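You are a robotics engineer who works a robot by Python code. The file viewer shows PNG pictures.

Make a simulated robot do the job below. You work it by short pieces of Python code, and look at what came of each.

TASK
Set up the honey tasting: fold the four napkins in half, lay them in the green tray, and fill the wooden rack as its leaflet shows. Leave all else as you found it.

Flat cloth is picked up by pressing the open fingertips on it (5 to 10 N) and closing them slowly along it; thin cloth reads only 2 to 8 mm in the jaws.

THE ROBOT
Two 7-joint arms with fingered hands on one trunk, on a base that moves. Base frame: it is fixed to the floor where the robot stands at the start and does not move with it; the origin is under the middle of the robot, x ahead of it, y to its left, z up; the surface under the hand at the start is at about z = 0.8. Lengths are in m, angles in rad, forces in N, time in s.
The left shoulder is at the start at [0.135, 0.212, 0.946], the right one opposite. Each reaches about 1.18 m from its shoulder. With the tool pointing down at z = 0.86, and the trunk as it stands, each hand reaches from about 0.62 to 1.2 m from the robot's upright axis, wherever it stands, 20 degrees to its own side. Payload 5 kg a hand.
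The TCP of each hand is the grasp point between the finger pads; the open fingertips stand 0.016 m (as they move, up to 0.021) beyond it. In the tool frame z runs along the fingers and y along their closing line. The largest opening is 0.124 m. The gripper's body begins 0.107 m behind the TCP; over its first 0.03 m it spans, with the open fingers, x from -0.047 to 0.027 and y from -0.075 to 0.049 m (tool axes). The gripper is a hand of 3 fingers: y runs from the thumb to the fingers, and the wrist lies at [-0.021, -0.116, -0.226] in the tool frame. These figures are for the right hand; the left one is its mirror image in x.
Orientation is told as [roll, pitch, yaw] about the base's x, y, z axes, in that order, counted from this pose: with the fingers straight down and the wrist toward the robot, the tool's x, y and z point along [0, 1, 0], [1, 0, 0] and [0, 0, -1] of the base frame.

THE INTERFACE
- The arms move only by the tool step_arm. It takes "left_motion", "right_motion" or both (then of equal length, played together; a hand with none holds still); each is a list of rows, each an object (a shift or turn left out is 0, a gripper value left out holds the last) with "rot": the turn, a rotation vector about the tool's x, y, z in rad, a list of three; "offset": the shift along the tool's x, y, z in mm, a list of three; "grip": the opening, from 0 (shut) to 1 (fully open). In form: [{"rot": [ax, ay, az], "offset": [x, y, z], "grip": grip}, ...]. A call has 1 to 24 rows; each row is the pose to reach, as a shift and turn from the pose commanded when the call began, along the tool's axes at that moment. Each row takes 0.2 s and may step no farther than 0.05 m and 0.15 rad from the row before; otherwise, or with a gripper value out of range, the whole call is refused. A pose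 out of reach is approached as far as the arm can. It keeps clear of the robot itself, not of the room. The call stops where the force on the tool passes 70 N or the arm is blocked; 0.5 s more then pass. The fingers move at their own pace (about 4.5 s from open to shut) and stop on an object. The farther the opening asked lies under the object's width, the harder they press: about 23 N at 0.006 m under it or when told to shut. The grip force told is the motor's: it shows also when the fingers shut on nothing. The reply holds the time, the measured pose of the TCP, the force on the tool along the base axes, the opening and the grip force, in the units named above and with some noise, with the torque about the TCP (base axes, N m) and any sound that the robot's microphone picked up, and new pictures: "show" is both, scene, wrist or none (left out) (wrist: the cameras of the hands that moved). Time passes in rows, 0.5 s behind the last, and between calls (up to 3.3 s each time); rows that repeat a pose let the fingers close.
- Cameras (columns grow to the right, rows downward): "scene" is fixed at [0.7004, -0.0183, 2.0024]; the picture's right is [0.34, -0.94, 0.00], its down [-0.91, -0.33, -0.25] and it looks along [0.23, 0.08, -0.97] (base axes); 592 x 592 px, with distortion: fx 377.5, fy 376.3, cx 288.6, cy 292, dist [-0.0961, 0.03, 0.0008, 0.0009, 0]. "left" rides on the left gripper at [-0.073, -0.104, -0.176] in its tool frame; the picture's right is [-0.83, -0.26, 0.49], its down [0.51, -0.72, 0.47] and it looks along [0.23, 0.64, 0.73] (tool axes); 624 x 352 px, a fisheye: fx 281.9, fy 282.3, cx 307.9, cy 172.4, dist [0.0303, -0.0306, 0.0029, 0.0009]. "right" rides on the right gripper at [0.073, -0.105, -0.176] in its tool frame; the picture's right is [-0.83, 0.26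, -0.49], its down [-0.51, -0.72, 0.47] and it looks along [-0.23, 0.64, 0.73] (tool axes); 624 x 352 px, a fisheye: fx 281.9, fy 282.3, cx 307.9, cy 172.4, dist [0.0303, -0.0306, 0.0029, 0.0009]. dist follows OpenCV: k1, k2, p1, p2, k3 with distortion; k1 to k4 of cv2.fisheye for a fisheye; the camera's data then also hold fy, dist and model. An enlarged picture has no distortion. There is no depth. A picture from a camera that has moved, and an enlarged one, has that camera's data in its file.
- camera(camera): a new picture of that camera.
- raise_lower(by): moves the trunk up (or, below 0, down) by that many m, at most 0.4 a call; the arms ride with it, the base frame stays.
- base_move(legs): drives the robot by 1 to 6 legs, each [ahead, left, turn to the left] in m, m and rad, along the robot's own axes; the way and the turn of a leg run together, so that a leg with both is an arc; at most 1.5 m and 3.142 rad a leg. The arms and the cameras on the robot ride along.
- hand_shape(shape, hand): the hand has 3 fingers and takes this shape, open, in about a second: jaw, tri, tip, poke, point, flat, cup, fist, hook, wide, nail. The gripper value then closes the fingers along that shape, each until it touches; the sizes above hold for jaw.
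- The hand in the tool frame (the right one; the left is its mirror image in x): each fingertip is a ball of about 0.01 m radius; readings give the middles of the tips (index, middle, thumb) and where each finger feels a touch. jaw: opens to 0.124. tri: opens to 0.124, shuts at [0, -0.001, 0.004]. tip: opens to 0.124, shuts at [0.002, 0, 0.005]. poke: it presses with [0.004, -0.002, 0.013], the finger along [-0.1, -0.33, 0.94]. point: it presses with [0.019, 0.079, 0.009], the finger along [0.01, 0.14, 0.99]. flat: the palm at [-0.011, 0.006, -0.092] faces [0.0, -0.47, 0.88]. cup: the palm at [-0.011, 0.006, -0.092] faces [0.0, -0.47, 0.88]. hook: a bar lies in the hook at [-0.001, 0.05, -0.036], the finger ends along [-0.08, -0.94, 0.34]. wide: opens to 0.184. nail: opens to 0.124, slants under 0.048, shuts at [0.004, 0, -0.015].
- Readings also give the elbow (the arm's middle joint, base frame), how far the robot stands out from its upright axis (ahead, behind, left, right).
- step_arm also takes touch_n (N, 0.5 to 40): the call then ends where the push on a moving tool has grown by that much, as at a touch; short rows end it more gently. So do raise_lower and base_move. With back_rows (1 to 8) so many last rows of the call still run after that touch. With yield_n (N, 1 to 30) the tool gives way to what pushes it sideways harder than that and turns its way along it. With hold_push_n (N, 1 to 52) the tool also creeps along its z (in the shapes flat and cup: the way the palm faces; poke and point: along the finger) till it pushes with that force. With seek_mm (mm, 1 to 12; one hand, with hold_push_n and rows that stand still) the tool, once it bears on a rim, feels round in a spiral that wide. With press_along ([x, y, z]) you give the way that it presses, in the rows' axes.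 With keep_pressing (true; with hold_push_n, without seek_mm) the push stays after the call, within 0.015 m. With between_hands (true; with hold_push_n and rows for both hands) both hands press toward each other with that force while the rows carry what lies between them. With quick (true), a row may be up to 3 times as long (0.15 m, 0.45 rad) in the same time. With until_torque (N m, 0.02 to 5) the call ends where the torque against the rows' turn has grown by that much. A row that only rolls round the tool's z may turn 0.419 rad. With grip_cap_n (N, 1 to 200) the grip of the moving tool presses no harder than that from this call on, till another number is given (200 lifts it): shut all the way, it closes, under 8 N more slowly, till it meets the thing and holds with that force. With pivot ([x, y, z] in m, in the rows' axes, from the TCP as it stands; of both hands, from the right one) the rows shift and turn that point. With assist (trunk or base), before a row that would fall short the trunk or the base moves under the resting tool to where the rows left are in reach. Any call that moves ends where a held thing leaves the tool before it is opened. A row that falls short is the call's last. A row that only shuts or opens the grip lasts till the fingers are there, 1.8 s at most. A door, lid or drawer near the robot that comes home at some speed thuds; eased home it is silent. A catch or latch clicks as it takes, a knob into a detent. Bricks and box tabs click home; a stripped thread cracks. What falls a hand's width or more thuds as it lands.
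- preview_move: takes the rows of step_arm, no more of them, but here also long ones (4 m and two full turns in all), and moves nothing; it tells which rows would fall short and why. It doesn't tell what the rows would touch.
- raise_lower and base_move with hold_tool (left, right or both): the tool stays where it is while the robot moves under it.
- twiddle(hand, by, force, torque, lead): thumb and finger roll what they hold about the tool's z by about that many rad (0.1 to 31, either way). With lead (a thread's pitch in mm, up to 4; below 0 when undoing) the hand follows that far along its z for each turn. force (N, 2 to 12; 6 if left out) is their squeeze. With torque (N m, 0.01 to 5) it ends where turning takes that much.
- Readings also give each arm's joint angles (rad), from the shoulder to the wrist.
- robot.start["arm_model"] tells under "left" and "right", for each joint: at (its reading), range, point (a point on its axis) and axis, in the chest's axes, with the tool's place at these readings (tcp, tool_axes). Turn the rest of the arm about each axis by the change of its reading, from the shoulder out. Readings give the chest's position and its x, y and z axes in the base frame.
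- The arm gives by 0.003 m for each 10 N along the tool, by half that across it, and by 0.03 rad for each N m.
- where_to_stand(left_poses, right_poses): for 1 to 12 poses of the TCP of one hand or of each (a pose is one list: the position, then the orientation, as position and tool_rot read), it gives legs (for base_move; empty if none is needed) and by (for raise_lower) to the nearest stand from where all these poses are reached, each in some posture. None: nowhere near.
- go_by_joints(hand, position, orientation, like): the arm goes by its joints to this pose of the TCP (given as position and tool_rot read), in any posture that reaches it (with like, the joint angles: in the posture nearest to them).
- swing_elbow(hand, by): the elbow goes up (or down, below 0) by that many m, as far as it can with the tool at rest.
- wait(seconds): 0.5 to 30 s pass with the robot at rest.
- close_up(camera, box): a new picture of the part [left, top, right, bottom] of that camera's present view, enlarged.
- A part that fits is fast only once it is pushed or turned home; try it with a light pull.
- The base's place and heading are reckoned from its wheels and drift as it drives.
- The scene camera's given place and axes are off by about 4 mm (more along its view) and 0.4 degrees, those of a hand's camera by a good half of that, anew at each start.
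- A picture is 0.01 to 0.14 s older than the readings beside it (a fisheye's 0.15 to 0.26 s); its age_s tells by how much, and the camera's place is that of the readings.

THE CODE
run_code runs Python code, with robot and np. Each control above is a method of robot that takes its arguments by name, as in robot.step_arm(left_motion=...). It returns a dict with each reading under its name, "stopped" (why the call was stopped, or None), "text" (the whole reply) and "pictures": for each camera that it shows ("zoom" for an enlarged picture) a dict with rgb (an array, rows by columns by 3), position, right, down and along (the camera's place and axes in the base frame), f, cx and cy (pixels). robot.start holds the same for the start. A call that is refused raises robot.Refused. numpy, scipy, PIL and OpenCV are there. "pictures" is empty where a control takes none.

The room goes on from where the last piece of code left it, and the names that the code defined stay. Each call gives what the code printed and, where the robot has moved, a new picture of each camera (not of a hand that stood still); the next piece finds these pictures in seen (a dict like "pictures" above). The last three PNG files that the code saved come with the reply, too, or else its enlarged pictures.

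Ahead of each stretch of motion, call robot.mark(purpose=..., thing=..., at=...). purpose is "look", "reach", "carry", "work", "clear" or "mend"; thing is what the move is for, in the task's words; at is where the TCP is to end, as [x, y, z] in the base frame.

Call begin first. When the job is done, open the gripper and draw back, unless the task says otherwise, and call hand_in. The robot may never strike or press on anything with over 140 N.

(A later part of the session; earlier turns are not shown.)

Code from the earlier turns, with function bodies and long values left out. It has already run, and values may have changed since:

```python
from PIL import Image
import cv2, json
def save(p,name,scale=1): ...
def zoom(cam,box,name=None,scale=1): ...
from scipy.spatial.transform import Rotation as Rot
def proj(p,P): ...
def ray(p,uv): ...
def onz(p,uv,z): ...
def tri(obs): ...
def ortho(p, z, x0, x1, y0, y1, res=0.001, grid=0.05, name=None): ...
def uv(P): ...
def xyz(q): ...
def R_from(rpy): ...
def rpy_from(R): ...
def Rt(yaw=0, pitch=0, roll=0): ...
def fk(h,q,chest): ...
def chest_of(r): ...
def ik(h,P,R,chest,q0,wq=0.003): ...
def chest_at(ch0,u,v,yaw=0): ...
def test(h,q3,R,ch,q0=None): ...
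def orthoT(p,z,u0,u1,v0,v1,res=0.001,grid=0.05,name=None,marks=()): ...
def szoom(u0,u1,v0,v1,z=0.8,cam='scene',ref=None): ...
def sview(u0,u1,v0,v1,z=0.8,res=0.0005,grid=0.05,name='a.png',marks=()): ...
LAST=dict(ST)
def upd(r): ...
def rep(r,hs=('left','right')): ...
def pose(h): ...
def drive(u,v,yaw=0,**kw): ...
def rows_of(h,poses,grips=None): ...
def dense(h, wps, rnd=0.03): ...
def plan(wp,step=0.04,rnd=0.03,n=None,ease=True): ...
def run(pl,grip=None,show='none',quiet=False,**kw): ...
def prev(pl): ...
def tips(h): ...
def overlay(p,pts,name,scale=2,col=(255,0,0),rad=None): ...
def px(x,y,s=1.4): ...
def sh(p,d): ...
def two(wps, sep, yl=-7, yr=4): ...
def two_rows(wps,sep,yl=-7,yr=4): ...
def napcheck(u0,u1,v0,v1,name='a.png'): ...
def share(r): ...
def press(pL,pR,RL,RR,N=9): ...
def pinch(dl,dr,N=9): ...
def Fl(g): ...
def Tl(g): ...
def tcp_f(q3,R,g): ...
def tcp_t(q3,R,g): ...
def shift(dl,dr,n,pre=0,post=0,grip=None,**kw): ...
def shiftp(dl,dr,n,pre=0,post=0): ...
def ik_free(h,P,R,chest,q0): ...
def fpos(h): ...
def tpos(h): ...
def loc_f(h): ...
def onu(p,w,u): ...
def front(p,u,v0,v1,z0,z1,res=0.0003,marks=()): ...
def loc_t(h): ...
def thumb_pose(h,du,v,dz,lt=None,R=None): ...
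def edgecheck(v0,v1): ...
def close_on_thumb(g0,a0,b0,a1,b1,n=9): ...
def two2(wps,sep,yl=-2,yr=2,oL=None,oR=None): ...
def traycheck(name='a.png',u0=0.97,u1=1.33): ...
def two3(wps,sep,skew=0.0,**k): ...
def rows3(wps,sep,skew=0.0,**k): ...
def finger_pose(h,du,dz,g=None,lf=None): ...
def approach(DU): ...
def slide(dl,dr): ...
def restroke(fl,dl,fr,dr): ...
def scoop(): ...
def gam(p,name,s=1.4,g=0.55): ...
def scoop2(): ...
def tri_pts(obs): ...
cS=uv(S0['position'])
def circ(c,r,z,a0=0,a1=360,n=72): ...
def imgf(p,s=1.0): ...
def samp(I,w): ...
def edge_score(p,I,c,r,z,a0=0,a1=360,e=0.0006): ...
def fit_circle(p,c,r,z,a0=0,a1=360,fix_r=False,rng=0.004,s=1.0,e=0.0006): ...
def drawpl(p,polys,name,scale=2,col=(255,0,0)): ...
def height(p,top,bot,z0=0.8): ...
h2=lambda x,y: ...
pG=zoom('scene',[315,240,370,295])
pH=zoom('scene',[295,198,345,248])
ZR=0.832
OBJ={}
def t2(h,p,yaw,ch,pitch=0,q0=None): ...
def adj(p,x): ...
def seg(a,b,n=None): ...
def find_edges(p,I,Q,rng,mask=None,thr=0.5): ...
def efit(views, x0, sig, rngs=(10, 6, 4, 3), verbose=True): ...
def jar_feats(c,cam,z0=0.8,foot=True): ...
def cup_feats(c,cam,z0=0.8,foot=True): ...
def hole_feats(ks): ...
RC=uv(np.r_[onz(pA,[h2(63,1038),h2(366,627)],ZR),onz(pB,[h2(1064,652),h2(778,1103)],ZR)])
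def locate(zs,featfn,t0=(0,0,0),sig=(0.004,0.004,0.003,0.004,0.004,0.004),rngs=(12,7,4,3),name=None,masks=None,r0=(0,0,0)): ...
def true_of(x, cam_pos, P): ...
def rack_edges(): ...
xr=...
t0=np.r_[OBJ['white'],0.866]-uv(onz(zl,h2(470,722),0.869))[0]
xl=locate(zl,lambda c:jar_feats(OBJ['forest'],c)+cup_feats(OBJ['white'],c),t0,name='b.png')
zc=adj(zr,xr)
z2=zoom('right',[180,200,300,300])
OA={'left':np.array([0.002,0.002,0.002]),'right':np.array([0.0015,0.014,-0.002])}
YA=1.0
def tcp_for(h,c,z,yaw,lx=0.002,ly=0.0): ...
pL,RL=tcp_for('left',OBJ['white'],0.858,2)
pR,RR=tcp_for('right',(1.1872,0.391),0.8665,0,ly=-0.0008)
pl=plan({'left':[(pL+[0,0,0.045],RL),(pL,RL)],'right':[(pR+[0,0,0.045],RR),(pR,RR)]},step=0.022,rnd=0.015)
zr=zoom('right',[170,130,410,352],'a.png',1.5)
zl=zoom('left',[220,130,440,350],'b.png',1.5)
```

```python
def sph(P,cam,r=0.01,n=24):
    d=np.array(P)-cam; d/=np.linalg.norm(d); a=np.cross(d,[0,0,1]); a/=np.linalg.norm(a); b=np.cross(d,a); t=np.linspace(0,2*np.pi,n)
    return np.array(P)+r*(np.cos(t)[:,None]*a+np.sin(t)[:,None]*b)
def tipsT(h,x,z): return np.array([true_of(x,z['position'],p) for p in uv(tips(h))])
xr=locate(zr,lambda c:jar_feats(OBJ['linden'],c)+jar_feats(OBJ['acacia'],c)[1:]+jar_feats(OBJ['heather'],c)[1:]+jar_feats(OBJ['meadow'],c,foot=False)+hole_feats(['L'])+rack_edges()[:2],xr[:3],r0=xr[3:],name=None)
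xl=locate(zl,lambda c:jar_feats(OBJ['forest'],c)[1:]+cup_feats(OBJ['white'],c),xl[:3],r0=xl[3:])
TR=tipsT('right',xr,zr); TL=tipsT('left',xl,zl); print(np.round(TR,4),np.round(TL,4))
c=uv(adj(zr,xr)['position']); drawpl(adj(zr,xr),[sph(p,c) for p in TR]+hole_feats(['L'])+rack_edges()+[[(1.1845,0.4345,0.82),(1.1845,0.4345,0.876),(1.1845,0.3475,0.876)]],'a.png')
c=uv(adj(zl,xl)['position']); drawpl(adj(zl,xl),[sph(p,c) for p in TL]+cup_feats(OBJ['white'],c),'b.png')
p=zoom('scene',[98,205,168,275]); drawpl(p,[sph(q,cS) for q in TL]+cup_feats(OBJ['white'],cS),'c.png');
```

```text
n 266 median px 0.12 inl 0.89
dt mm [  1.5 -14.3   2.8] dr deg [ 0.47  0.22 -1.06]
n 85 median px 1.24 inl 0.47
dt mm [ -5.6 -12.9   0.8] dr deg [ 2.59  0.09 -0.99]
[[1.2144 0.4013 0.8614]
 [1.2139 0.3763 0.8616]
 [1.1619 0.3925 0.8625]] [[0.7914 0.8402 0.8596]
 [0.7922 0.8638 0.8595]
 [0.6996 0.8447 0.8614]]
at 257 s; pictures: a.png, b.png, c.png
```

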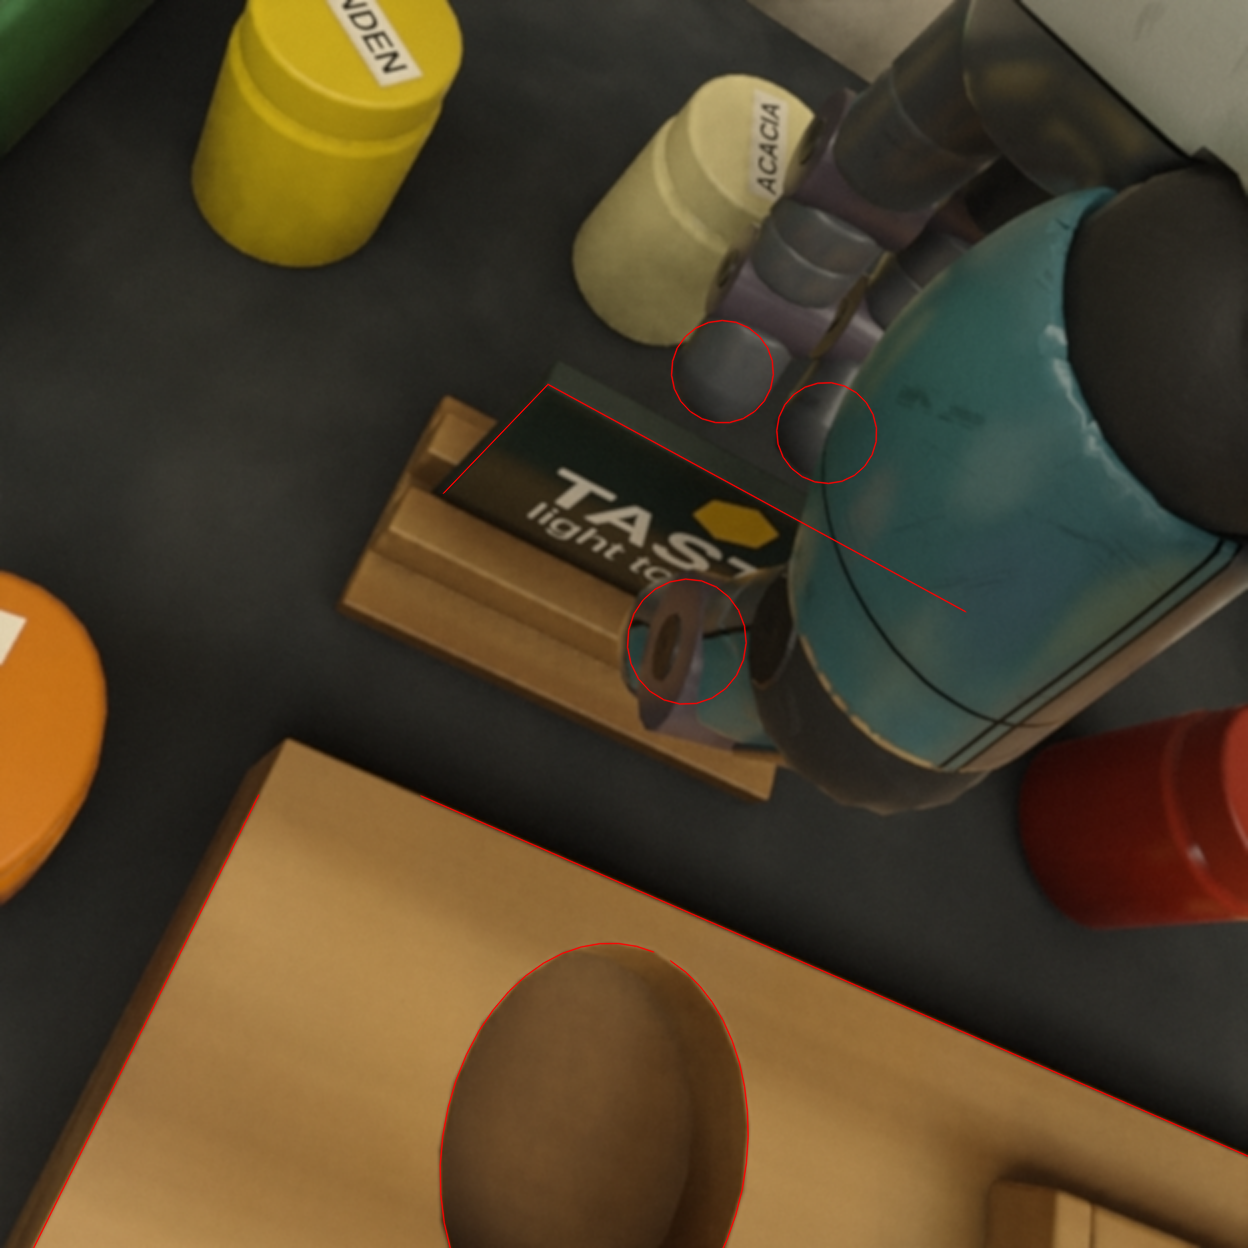

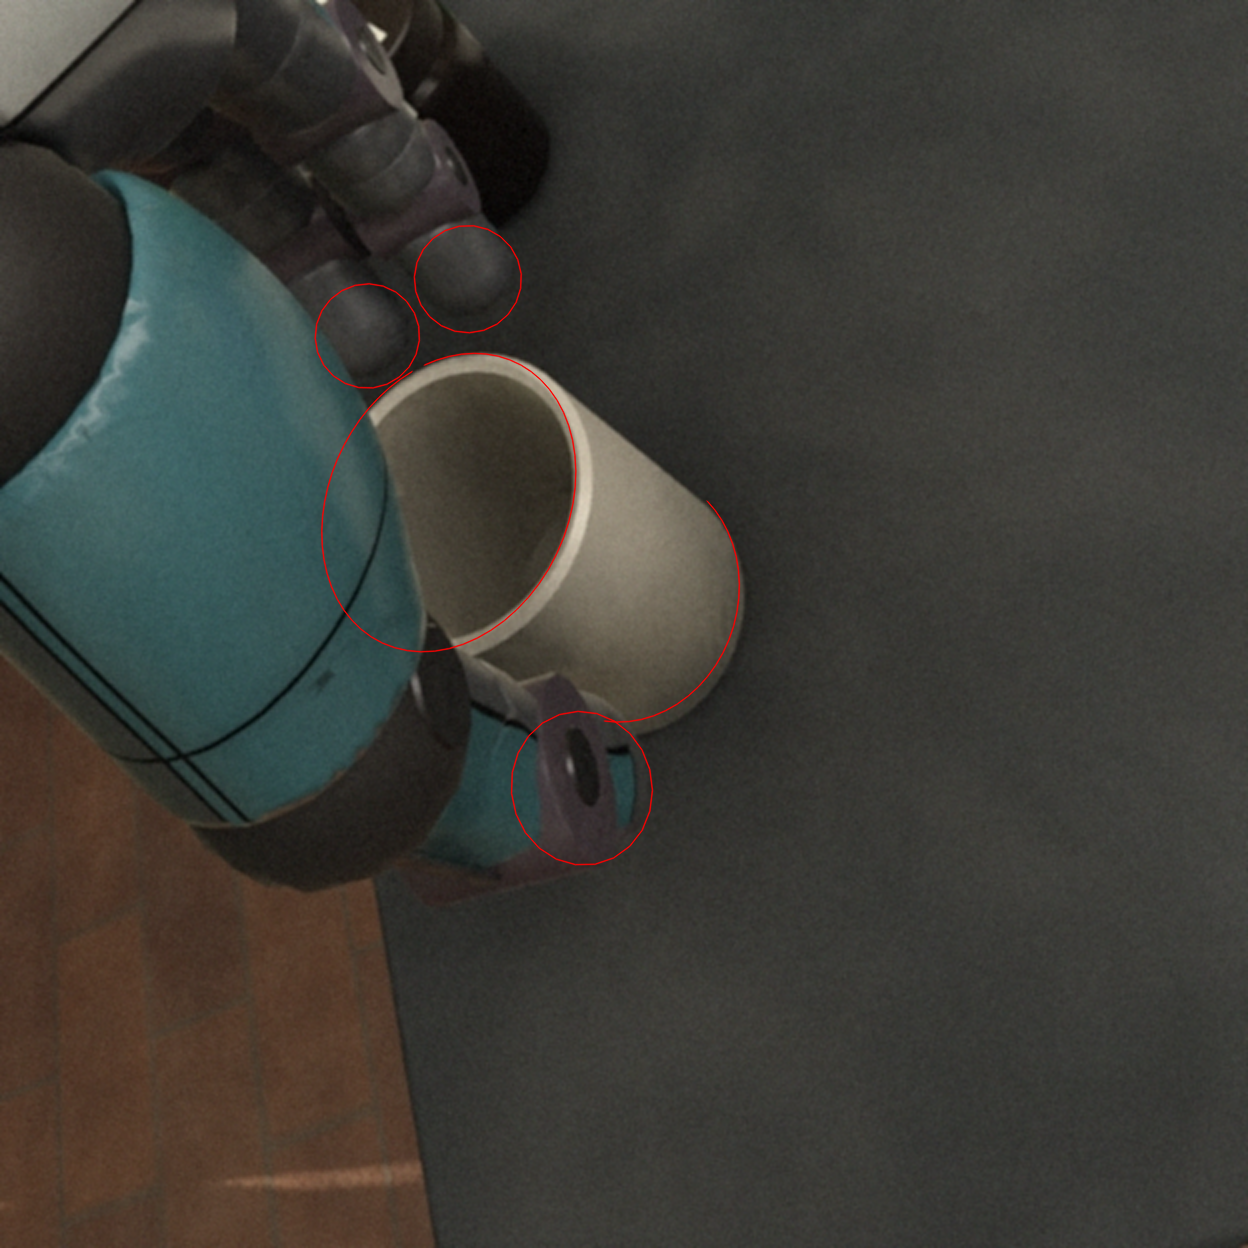

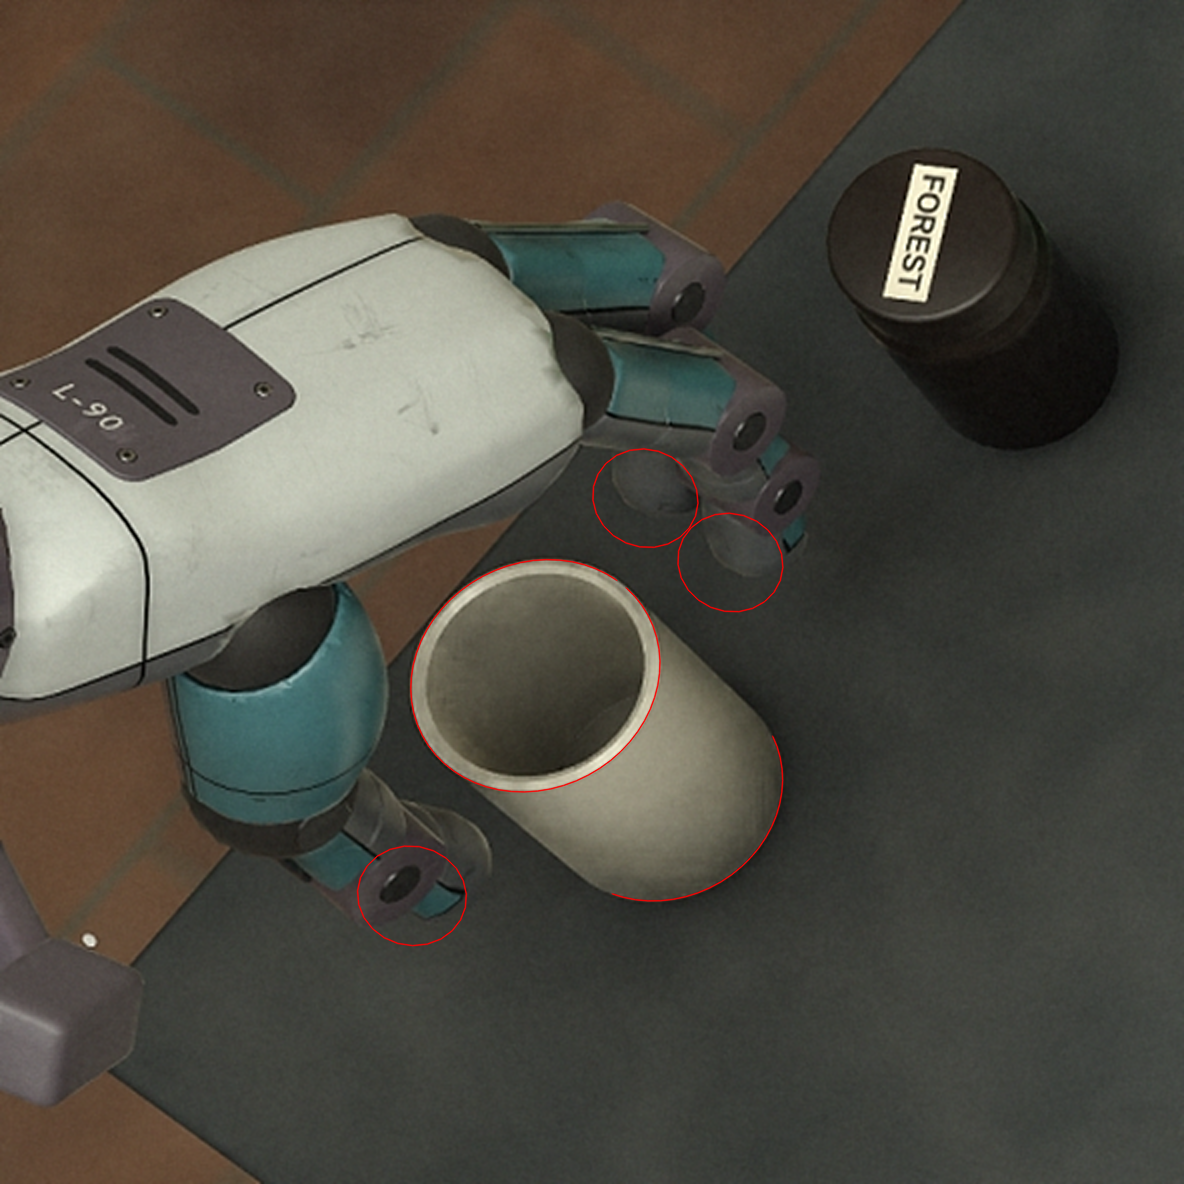

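```python
import matplotlib.path as mpath
HP=np.array([(-200,155),(60,168),(110,138),(210,90),(247,90),(262,120),(280,140),(270,200),(286,215),(298,255),(303,285),(290,312),(270,312),(240,292),(192,250),(175,280),(140,315),(105,360),(60,600),(-200,600)],float)
FISH={}
def mk_mask(h,z):
    # True where a pixel of zoom z is not covered by the hand that carries the camera
    f=FISH[h]; P,R=pose(h); poly=HP.copy()
    if h=='right': poly[:,0]=615.8-poly[:,0]
    T=tips(h); cam=np.array(z['position']); balls=[]
    tb=P+R@np.array([0,-0.045,-0.05]); 
    for t in np.linspace(0,1,6): balls.append((T[2]+(tb-T[2])*t,0.012+0.004*t))
    for k in(0,1):
        kb=P+R@np.array([LAST[h+'_fingertips'][k][0],0.04,-0.08])
        for t in np.linspace(0,1,8): balls.append((T[k]+(kb-T[k])*t,0.0115+0.003*t))
    H,W=z['rgb'].shape[:2]; g=np.stack(np.meshgrid(np.arange(0,W,2),np.arange(0,H,2)),-1).reshape(-1,2); d=ray(z,g)
    fc=dict(f); fc['position']=cam
    for k in('right','down','along'): fc[k]=R@f['loc_'+k]
    m=~mpath.Path(poly).contains_points(proj(fc,cam+d))
    for B,r in balls: m&=np.linalg.norm(np.cross(B-cam,d),axis=1)>r
    M=m.reshape((H+1)//2,(W+1)//2)
    return lambda p,w:M[np.clip((w[:,1]/2).astype(int),0,M.shape[0]-1),np.clip((w[:,0]/2).astype(int),0,M.shape[1]-1)]
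for h in('left','right'):
    f=dict(robot.camera(camera=h)['pictures'][h]); R=pose(h)[1]
    for k in('right','down','along'): f['loc_'+k]=R.T@np.array(f[k])
    FISH[h]=f
def escore(c,I,Qs,mask,e=1.5):
    tot=0;n=0;H,W=I.shape[:2]
    for Q in Qs:
        w=proj(c,xyz(Q)); t=np.gradient(w,axis=0); t/=np.linalg.norm(t,axis=1,keepdims=True)+1e-9; nr=np.stack([-t[:,1],t[:,0]],-1)
        ok=(w[:,0]>3)&(w[:,0]<W-4)&(w[:,1]>3)&(w[:,1]<H-4)
        if mask is not None: ok&=mask(c,w)
        if ok.any(): tot+=np.sqrt(np.linalg.norm(samp(I,w[ok]+e*nr[ok])-samp(I,w[ok]-e*nr[ok]),axis=1)).sum(); n+=ok.sum()
    return tot/max(n,20)
def coarse(z,fn,x0,idx,rng,mask,step=0.001):
    I=imgf(z,1.2); best=(-1,None); Qs=None
    for a in np.arange(-rng,rng+1e-9,step):
        for b in np.arange(-rng,rng+1e-9,step):
            x=np.array(x0,float); x[idx[0]]+=a; x[idx[1]]+=b; c,Qs=fn(x); s=escore(c,I,Qs,mask)
            if s>best[0]: best=(s,x)
    return best[1]
def cup_feats(c,cam,z0=0.8,foot=True):
    az=np.degrees(np.arctan2(cam[1]-c[1],cam[0]-c[0]))
    f=[circ(c,0.0251,z0+0.066,n=60),circ(c,0.0221,z0+0.066,n=60)]
    if foot: f.append(circ(c,0.025,z0,az-70,az+70,n=30))
    return f
def locate2(h,zs,featfn,x0,sig=(0.003,0.003,0.002,0.003,0.003,0.003),rng=0.006,name=None,own=True,extra=()):
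    zs=zs if isinstance(zs,list) else [zs]; Qs=featfn(uv(zs[0]['position'])+np.array(x0[:3]))
    ms=[mk_mask(h,z) for z in zs]
    views=[(z,(lambda x,z=z:(adj(z,x),Qs)),m) for z,m in zip(zs,ms)]
    x=coarse(zs[0],views[0][1],x0,(0,1),rng,ms[0]) if rng else x0
    x=efit(views,x,sig,(4,3,2.5))
    P=uv(pose(h)[0]); print(h,'dt',np.round(x[:3]*1000,1),'dr',np.round(np.degrees(x[3:]),2),'arm-scene at tcp',np.round((P-true_of(x,zs[0]['position'],P))*1000,1))
    if name: drawpl(adj(zs[0],x),Qs+list(extra),name)
    return x
xl=locate2('left',zl,lambda c:jar_feats(OBJ['forest'],c)[1:]+cup_feats(OBJ['white'],c),np.r_[-0.0024,-0.0007,-0.001,0,0,np.radians(-1)],sig=(0.003,0.003,0.002,0.001,0.001,0.001),name='a.png')
TL=tipsT('left',xl,zl); print(np.round(TL,4))
drawpl(p,[sph(q,cS) for q in TL]+cup_feats(OBJ['white'],cS),'c.png');
```

```text
Traceback (most recent call last):
  File "code109", line 1, in <module>
    import matplotlib.path as mpath
ModuleNotFoundError: No module named 'matplotlib'
at 257 s; pictures: none, as the robot has not moved
```

```python
HP=np.array([(-200,155),(60,168),(110,138),(210,90),(247,90),(262,120),(280,140),(270,200),(286,215),(298,255),(303,285),(290,312),(270,312),(240,292),(192,250),(175,280),(140,315),(105,360),(60,600),(-200,600)],float)
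FISH={}
def mk_mask(h,z):
    f=FISH[h]; P,R=pose(h); poly=HP.copy()
    if h=='right': poly[:,0]=615.8-poly[:,0]
    T=tips(h); cam=np.array(z['position']); balls=[]
    tb=P+R@np.array([0,-0.045,-0.05]); 
    for t in np.linspace(0,1,6): balls.append((T[2]+(tb-T[2])*t,0.012+0.004*t))
    for k in(0,1):
        kb=P+R@np.array([LAST[h+'_fingertips'][k][0],0.04,-0.08])
        for t in np.linspace(0,1,8): balls.append((T[k]+(kb-T[k])*t,0.0115+0.003*t))
    H,W=z['rgb'].shape[:2]; g=np.stack(np.meshgrid(np.arange(0,W,2),np.arange(0,H,2)),-1).reshape(-1,2); d=ray(z,g)
    fc=dict(f); fc['position']=cam
    for k in('right','down','along'): fc[k]=R@f['loc_'+k]
    can=np.zeros((1200,1400),np.uint8); cv2.fillPoly(can,[np.round(poly+400).astype(np.int32)],1)
    w=np.round(proj(fc,cam+d)+400).astype(int)
    m=can[np.clip(w[:,1],0,1199),np.clip(w[:,0],0,1399)]==0
    for B,r in balls: m&=np.linalg.norm(np.cross(B-cam,d),axis=1)>r
    M=m.reshape((H+1)//2,(W+1)//2)
    return lambda p,w:M[np.clip((w[:,1]/2).astype(int),0,M.shape[0]-1),np.clip((w[:,0]/2).astype(int),0,M.shape[1]-1)]
for h in('left','right'):
    f=dict(robot.camera(camera=h)['pictures'][h]); R=pose(h)[1]
    for k in('right','down','along'): f['loc_'+k]=R.T@np.array(f[k])
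    FISH[h]=f
def escore(c,I,Qs,mask,e=1.5):
    tot=0;n=0;H,W=I.shape[:2]
    for Q in Qs:
        w=proj(c,xyz(Q)); t=np.gradient(w,axis=0); t/=np.linalg.norm(t,axis=1,keepdims=True)+1e-9; nr=np.stack([-t[:,1],t[:,0]],-1)
        ok=(w[:,0]>3)&(w[:,0]<W-4)&(w[:,1]>3)&(w[:,1]<H-4)
        if mask is not None: ok&=mask(c,w)
        if ok.any(): tot+=np.sqrt(np.linalg.norm(samp(I,w[ok]+e*nr[ok])-samp(I,w[ok]-e*nr[ok]),axis=1)).sum(); n+=ok.sum()
    return tot/max(n,20)
def coarse(z,fn,x0,idx,rng,mask,step=0.001):
    I=imgf(z,1.2); best=(-1,None); Qs=None
    for a in np.arange(-rng,rng+1e-9,step):
        for b in np.arange(-rng,rng+1e-9,step):
            x=np.array(x0,float); x[idx[0]]+=a; x[idx[1]]+=b; c,Qs=fn(x); s=escore(c,I,Qs,mask)
            if s>best[0]: best=(s,x)
    return best[1]
def cup_feats(c,cam,z0=0.8,foot=True):
    az=np.degrees(np.arctan2(cam[1]-c[1],cam[0]-c[0]))
    f=[circ(c,0.0251,z0+0.066,n=60),circ(c,0.0221,z0+0.066,n=60)]
    if foot: f.append(circ(c,0.025,z0,az-70,az+70,n=30))
    return f
def locate2(h,zs,featfn,x0,sig=(0.003,0.003,0.002,0.003,0.003,0.003),rng=0.006,name=None,own=True,extra=()):
    zs=zs if isinstance(zs,list) else [zs]; Qs=featfn(uv(zs[0]['position'])+np.array(x0[:3]))
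    ms=[mk_mask(h,z) for z in zs]
    views=[(z,(lambda x,z=z:(adj(z,x),Qs)),m) for z,m in zip(zs,ms)]
    x=coarse(zs[0],views[0][1],x0,(0,1),rng,ms[0]) if rng else x0
    x=efit(views,x,sig,(4,3,2.5))
    P=uv(pose(h)[0]); print(h,'dt',np.round(x[:3]*1000,1),'dr',np.round(np.degrees(x[3:]),2),'arm-scene at tcp',np.round((P-true_of(x,zs[0]['position'],P))*1000,1))
    if name: drawpl(adj(zs[0],x),Qs+list(extra),name)
    return x
xl=locate2('left',zl,lambda c:jar_feats(OBJ['forest'],c)[1:]+cup_feats(OBJ['white'],c),np.r_[-0.0024,-0.0007,-0.001,0,0,np.radians(-1)],sig=(0.003,0.003,0.002,0.001,0.001,0.001),name='a.png')
TL=tipsT('left',xl,zl); print(np.round(TL,4))
drawpl(p,[sph(q,cS) for q in TL]+cup_feats(OBJ['white'],cS),'c.png');
```

```text
n 96 median px 0.37 inl 0.93
left dt [-1.5 -1.7 -0.1] dr [ 0.03  0.05 -1.  ] arm-scene at tcp [0.3 3.3 0.2]
[[0.7957 0.8434 0.8554]
 [0.7965 0.867  0.8543]
 [0.7038 0.848  0.857 ]]
at 257 s; pictures: a.png, c.png
```

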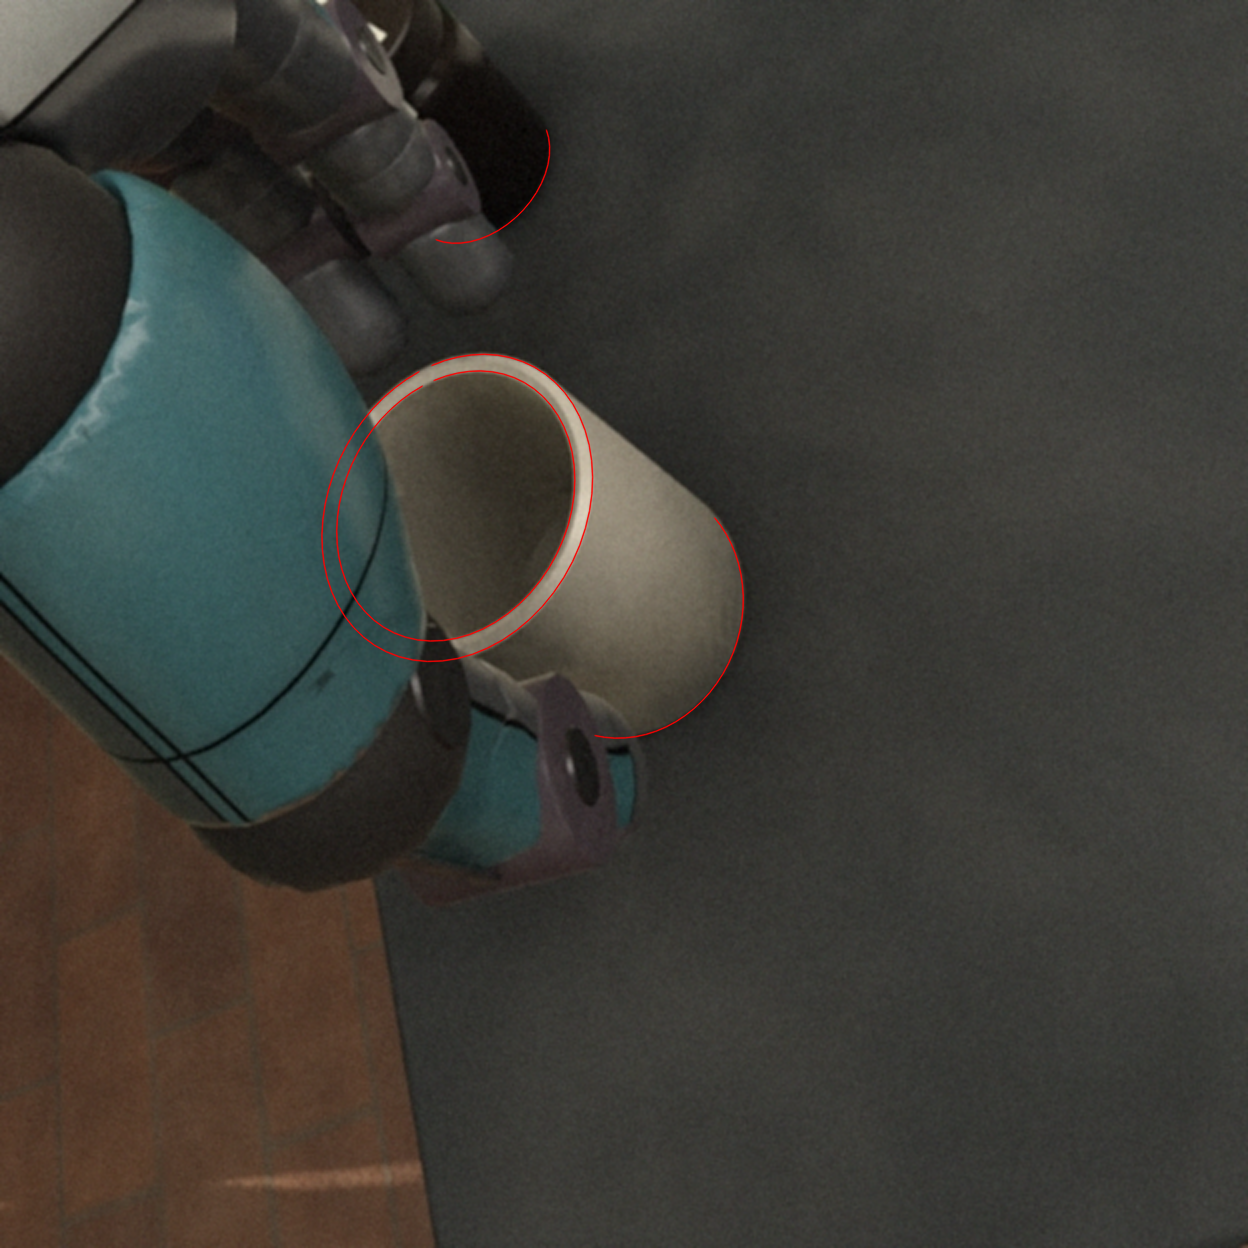

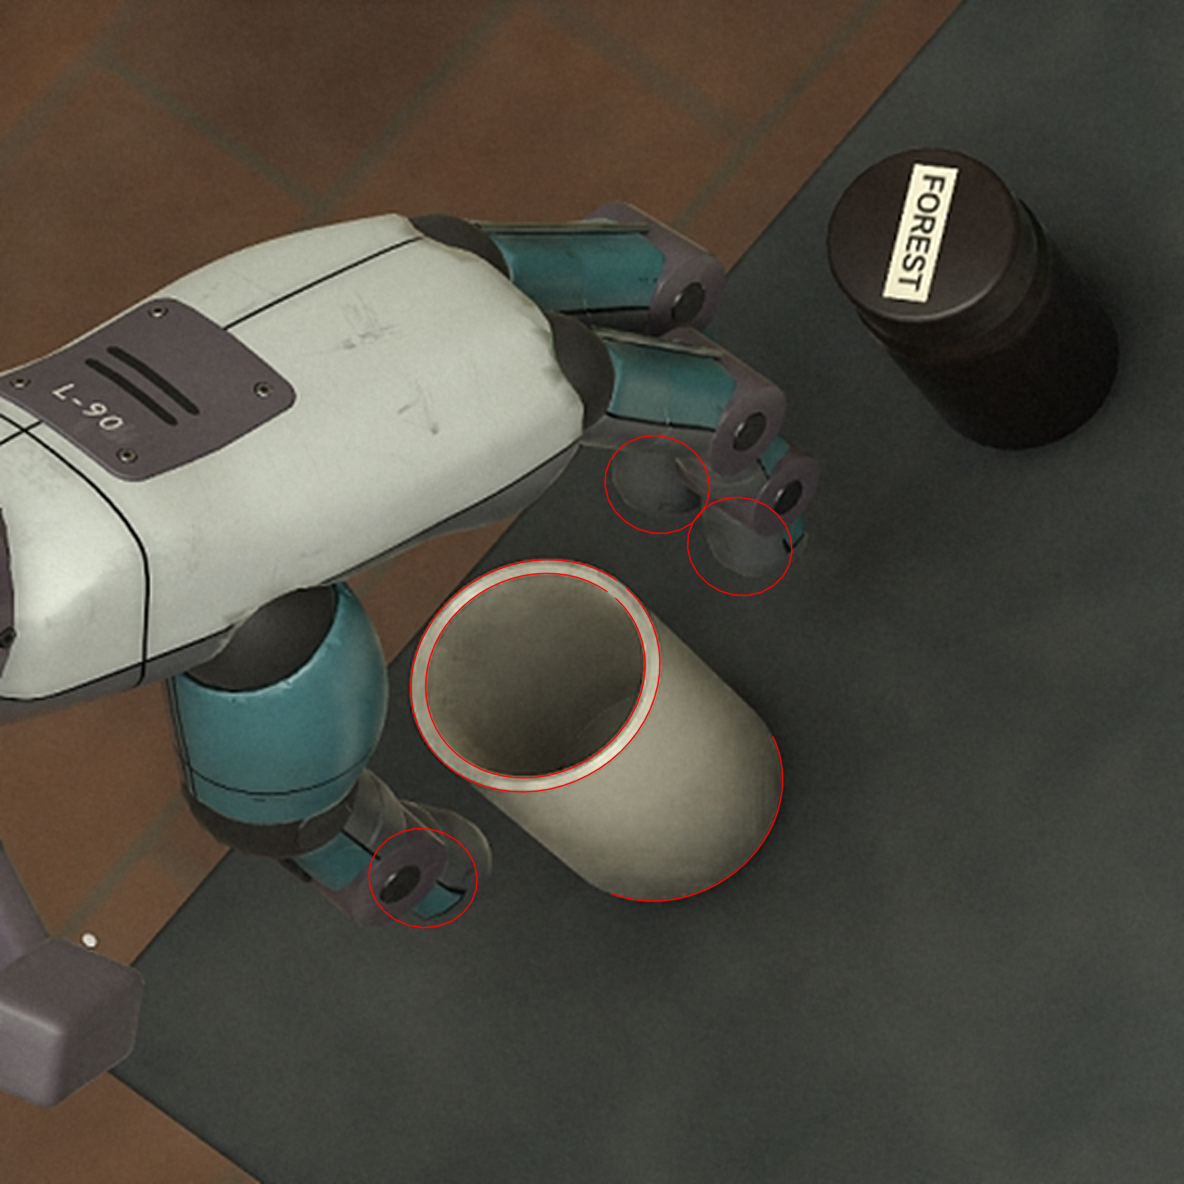

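```python
r=shift([-0.0025,0,0],[-0.0005,0,0],1,post=6,grip=0.0,grip_cap_n=12)
print(r.get('left_touch'),r.get('right_touch'),LAST['left_fingertips'],LAST['right_fingertips'])
zr=zoom('right',[170,130,410,352],'a.png',1.5); zl=zoom('left',[220,130,440,350],'b.png',1.5)
```

```text
t 258.8 stopped None
left uvz [0.7492 0.8528 0.86  ] rpy [0. 0. 3.] F [0.0, -0.3, 0.1] open 0.0415 gf 12.1 elbow [0.24 0.97 1.26] q [ 1.09  1.86 -0.86  2.13  1.19 -0.61  0.7 ]
right uvz [1.1892 0.4072 0.8642] rpy [-0.1 -0.2  0.9] F [-0.1, -0.3, 0.0] open 0.0014 gf 11.4 elbow [0.73 0.12 1.  ] q [ 1.79  0.   -0.93  0.94  0.46 -1.32  0.71]
{'left_mean force': [0.12, -0.21, 0.13], 'left_touch': [[-0.0062, 0.0227, 0.0052], [0.012, 0.0206, 0.0045], [-0.0005, -0.0244, 0.0037]], 'right_mean force': [-0.38, -0.33, 0.02], 'right_touch': [[0.0078, 0.0014, 0.0049], [-0.015, 0.0009, 0.0047], [0.0005, -0.0047, 0.0033]], "left joints allow a turn about the tool's z of": [0.175, -1.571], "right joints allow a turn about the tool's z of": [0.873, -1.222]}
[[-0.0062, 0.0227, 0.0052], [0.012, 0.0206, 0.0045], [-0.0005, -0.0244, 0.0037]] [[0.0078, 0.0014, 0.0049], [-0.015, 0.0009, 0.0047], [0.0005, -0.0047, 0.0033]] [[-0.0088, 0.0301, 0.0051], [0.0161, 0.0284, 0.0049], [0.0001, -0.0325, 0.0031]] [[0.0079, 0.0085, 0.0056], [-0.0165, 0.0074, 0.0046], [-0.0005, -0.0126, 0.0027]]
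at 259 s; pictures: scene, right, left, a.png, b.png
```

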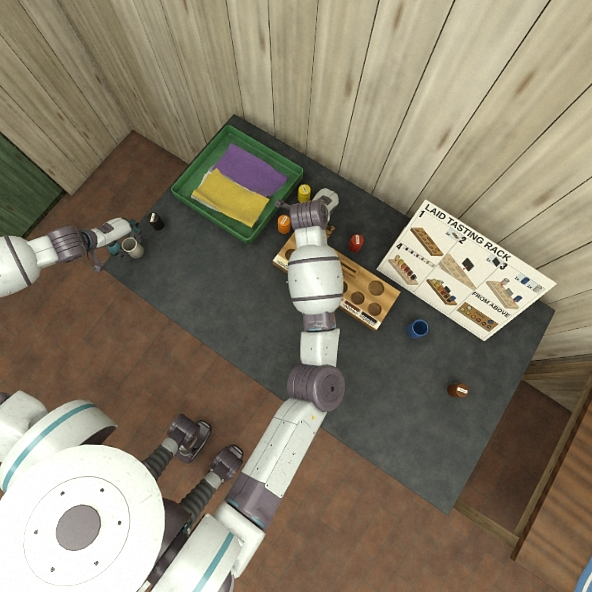

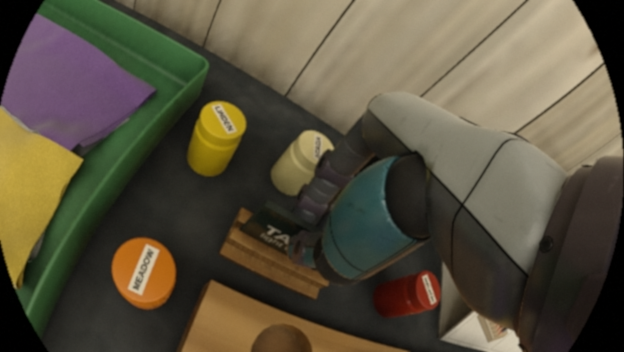

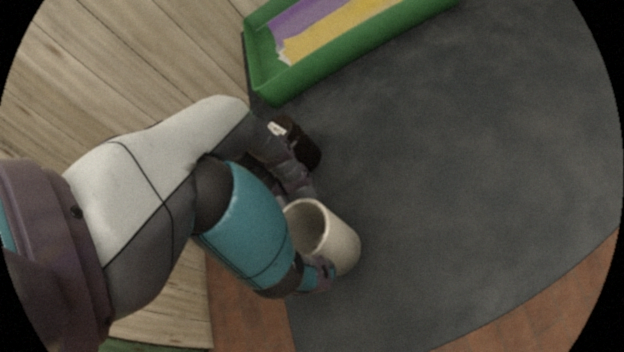

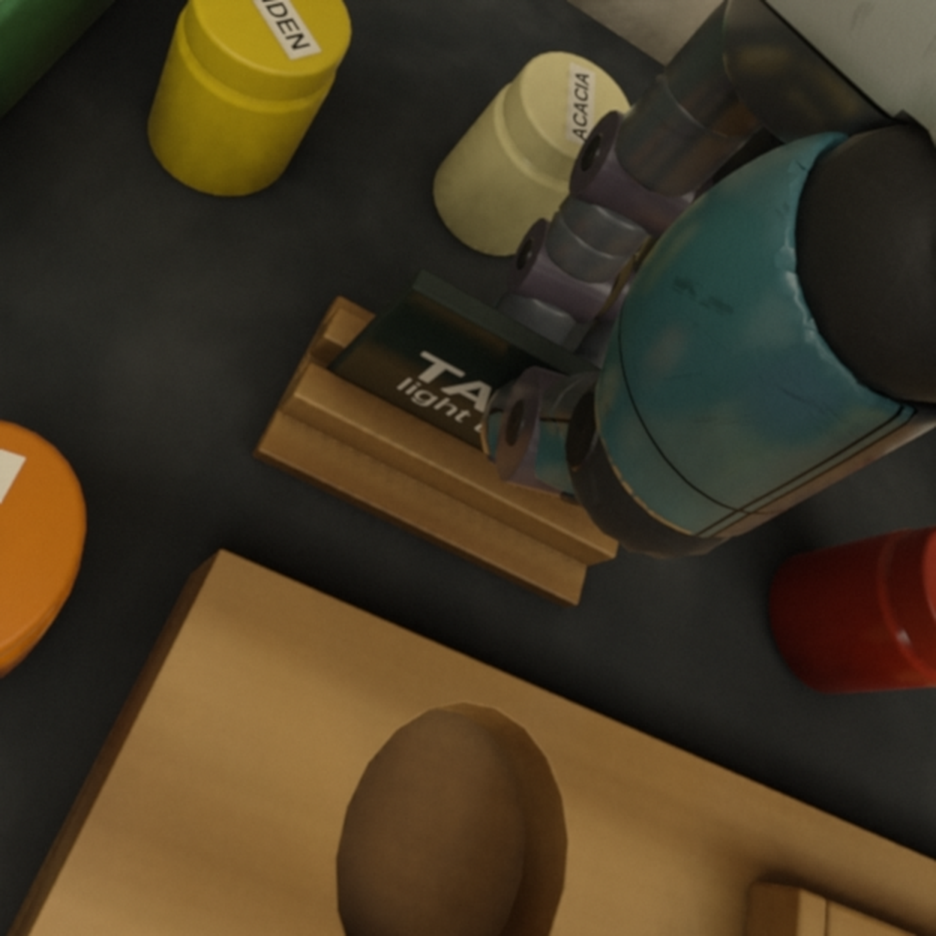

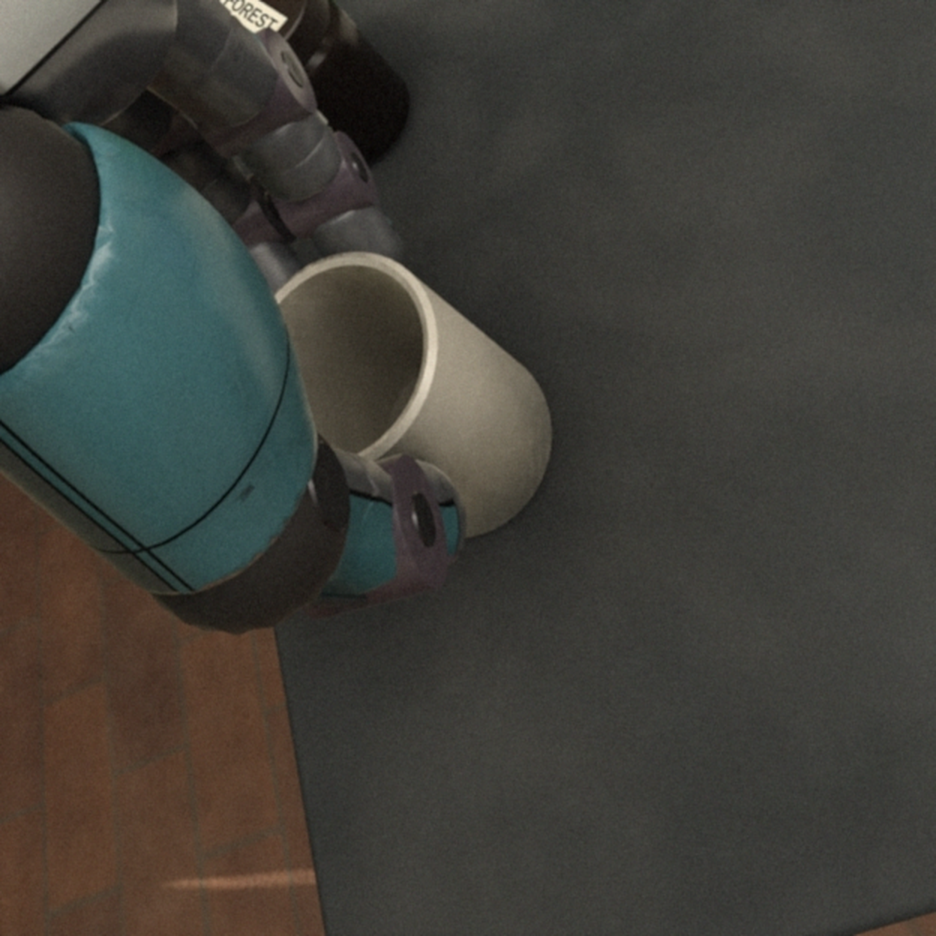

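```python
GR={'right':(uv(pose('right')[0]),zr),'left':(uv(pose('left')[0]),zl)}
pR0=uv(pose('right')[0]); pL0=uv(pose('left')[0])
def rot1(d,deg=1.0): return Rot.from_euler('z',np.radians(deg)).apply(d)
pRs=pR0+rot1([1.098-1.187,0.241-0.391,0]); RS=Rt(0.9+1.4,-0.2)
pl=plan({'right':[(pR0+[0,0,0.04],Rt(0.9,-0.2)),(pR0+[-0.02,-0.02,0.072],None),(pRs+[0.005,0.012,0.072],RS),(pRs+[0,0,0.048],RS)],
         'left':[(pL0+[0,0,0.05],Rt(3,0)),(pL0+[0.03,-0.05,0.085],Rt(0,0)),([0.97,0.57,0.945],Rt(-20,0))]},step=0.032,rnd=0.02)
print(len(pl['left'])); r=prev(pl)
if 'every row is in reach' in r['text']:
    robot.mark(purpose='carry',thing='TASTE card',at=[float(a) for a in pl['right'][-1][0]])
    r=run(pl)
    zr=zoom('right',[170,130,410,352],'a.png',2)
```

```text
16
every row is in reach
left fingertips at the last pose, as now bent (base frame): [[1.105, 0.27, 0.94], [1.118, 0.292, 0.94], [1.059, 0.314, 0.942]]
right fingertips at the last pose, as now bent (base frame): [[1.141, -0.037, 0.907], [1.135, -0.061, 0.907], [1.119, -0.04, 0.909]]
t 262.5 stopped None
right uvz [1.103  0.2555 0.9124] rpy [ 0.1 -0.3  2.5] F [-0.3, -0.2, 0.3] open 0.0012 gf 11.9 elbow [ 0.7  -0.06  0.96] q [ 1.68  0.36 -0.85  1.49  0.58 -1.53  0.71]
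left uvz [0.9695 0.5692 0.9452] rpy [ -0.2   0.1 -19.8] F [0.1, 0.0, -0.2] open 0.0403 gf 11.5 elbow [0.55 0.87 0.98] q [ 1.5   0.89 -0.65  1.87  1.06 -1.43  0.34]
{'left_touch': [[-0.0056, 0.0217, 0.0046], [0.0118, 0.0215, 0.0052], [-0.0003, -0.0257, 0.0031]], 'right_touch': [[0.0079, 0.0009, 0.0048], [-0.0151, -0.0004, 0.0046], [0.0004, -0.0049, 0.0032]], "left joints allow a turn about the tool's z of": [3.316, -2.618], "right joints allow a turn about the tool's z of": [2.094, -2.094]}
at 262 s; pictures: scene, right, left, a.png
```

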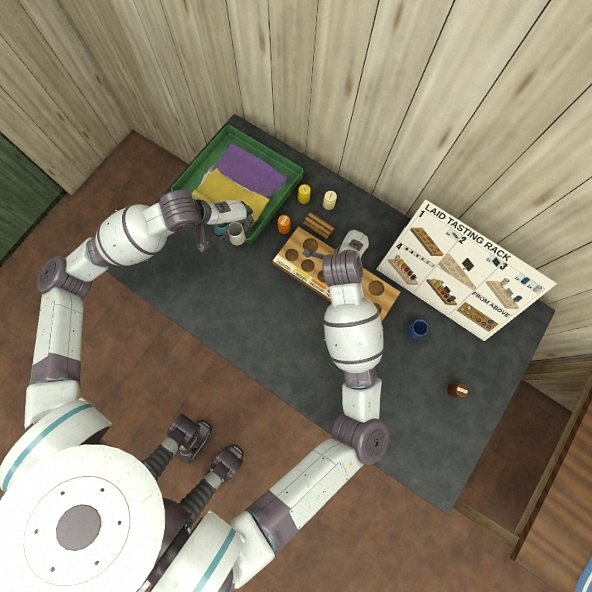

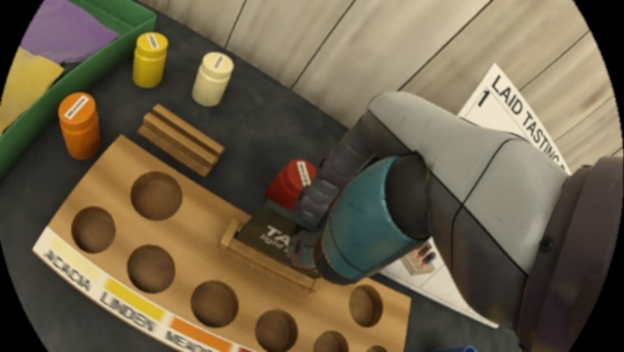

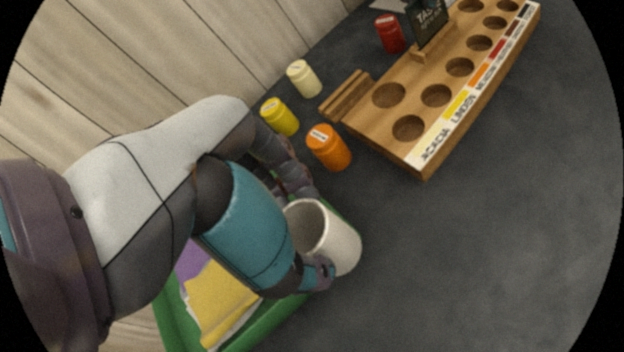

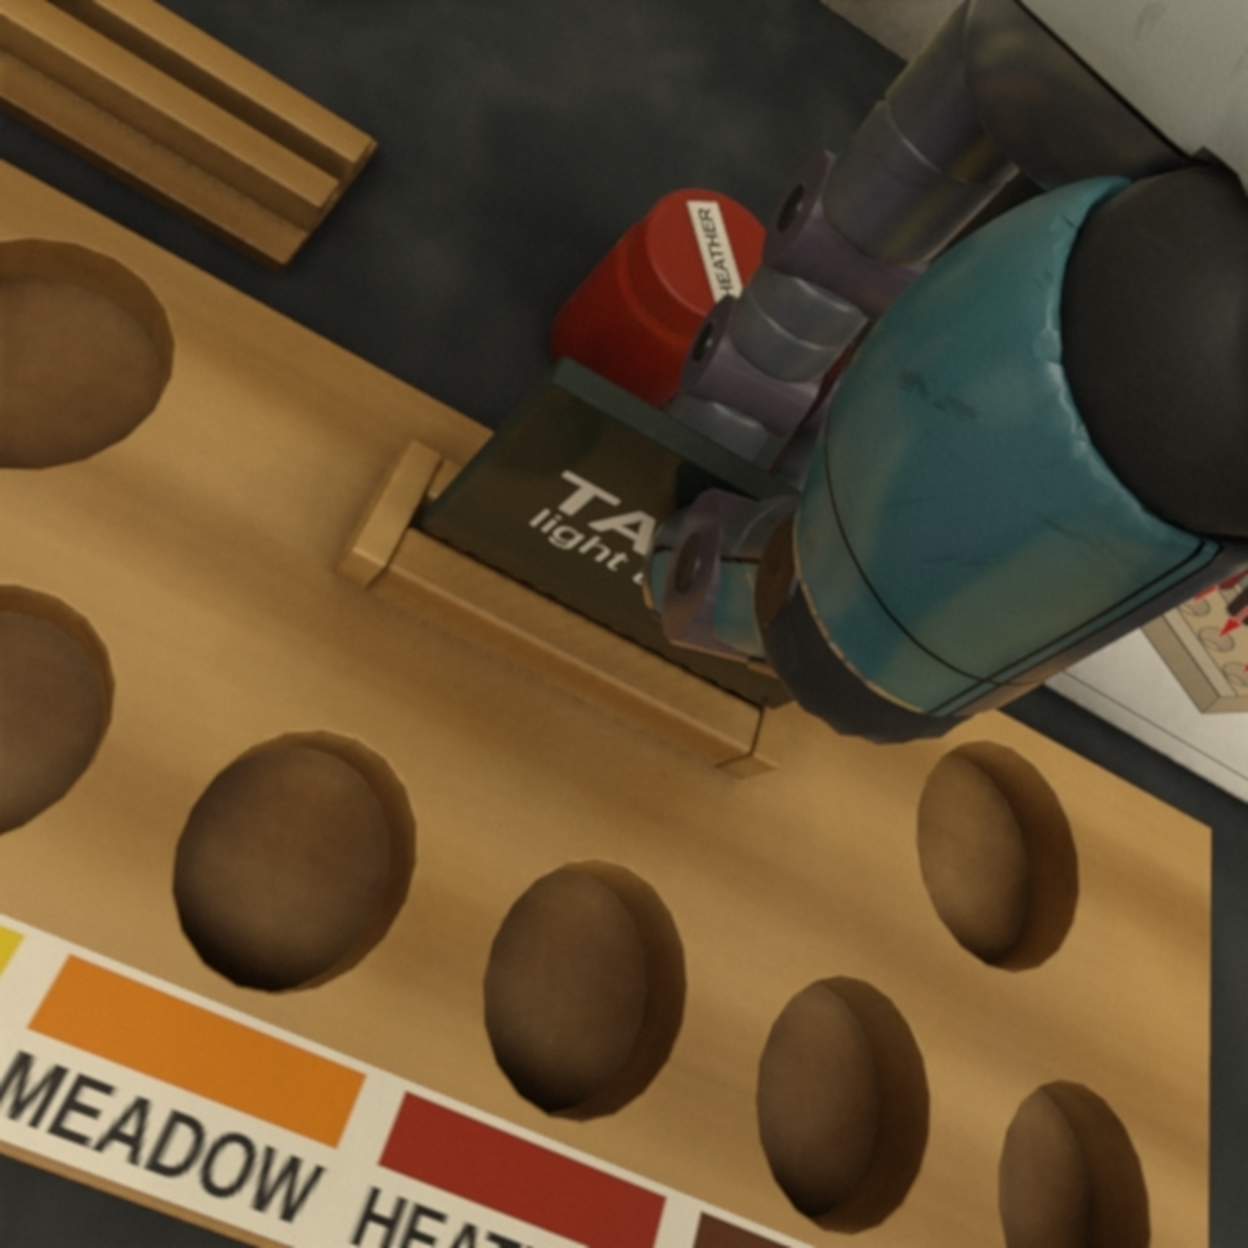

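```python
allh=['L','R',0,1,2,3,4,5]
xr=locate2('right',zr,lambda c:hole_feats(allh)+rack_edges()[1:],xr,name='a.png')
zl=zoom('left',[340,0,545,185])
xl=locate2('left',zl,lambda c:hole_feats(allh)+jar_feats(OBJ['meadow'],c)+rack_edges()[:1],np.r_[0,-0.008,0,0,0,np.radians(-1)],rng=0.01,name='b.png')
zl2=zoom('left',[400,0,470,70]); zr2=zoom('right',[215,195,325,305])
a=drawpl(adj(zl2,xl),[],None,2); Image.fromarray(a).save('c.png')
```

```text
n 398 median px 0.26 inl 0.96
right dt [  0.1 -10.7   2. ] dr [ 0.26  0.31 -1.18] arm-scene at tcp [ 2.3 12.1 -1.1]
n 469 median px 0.31 inl 1.00
left dt [-5.5 -5.1 -1.5] dr [ 0.18  0.48 -0.5 ] arm-scene at tcp [6.7 5.6 2.4]
at 262 s; pictures: a.png, b.png, c.png
```

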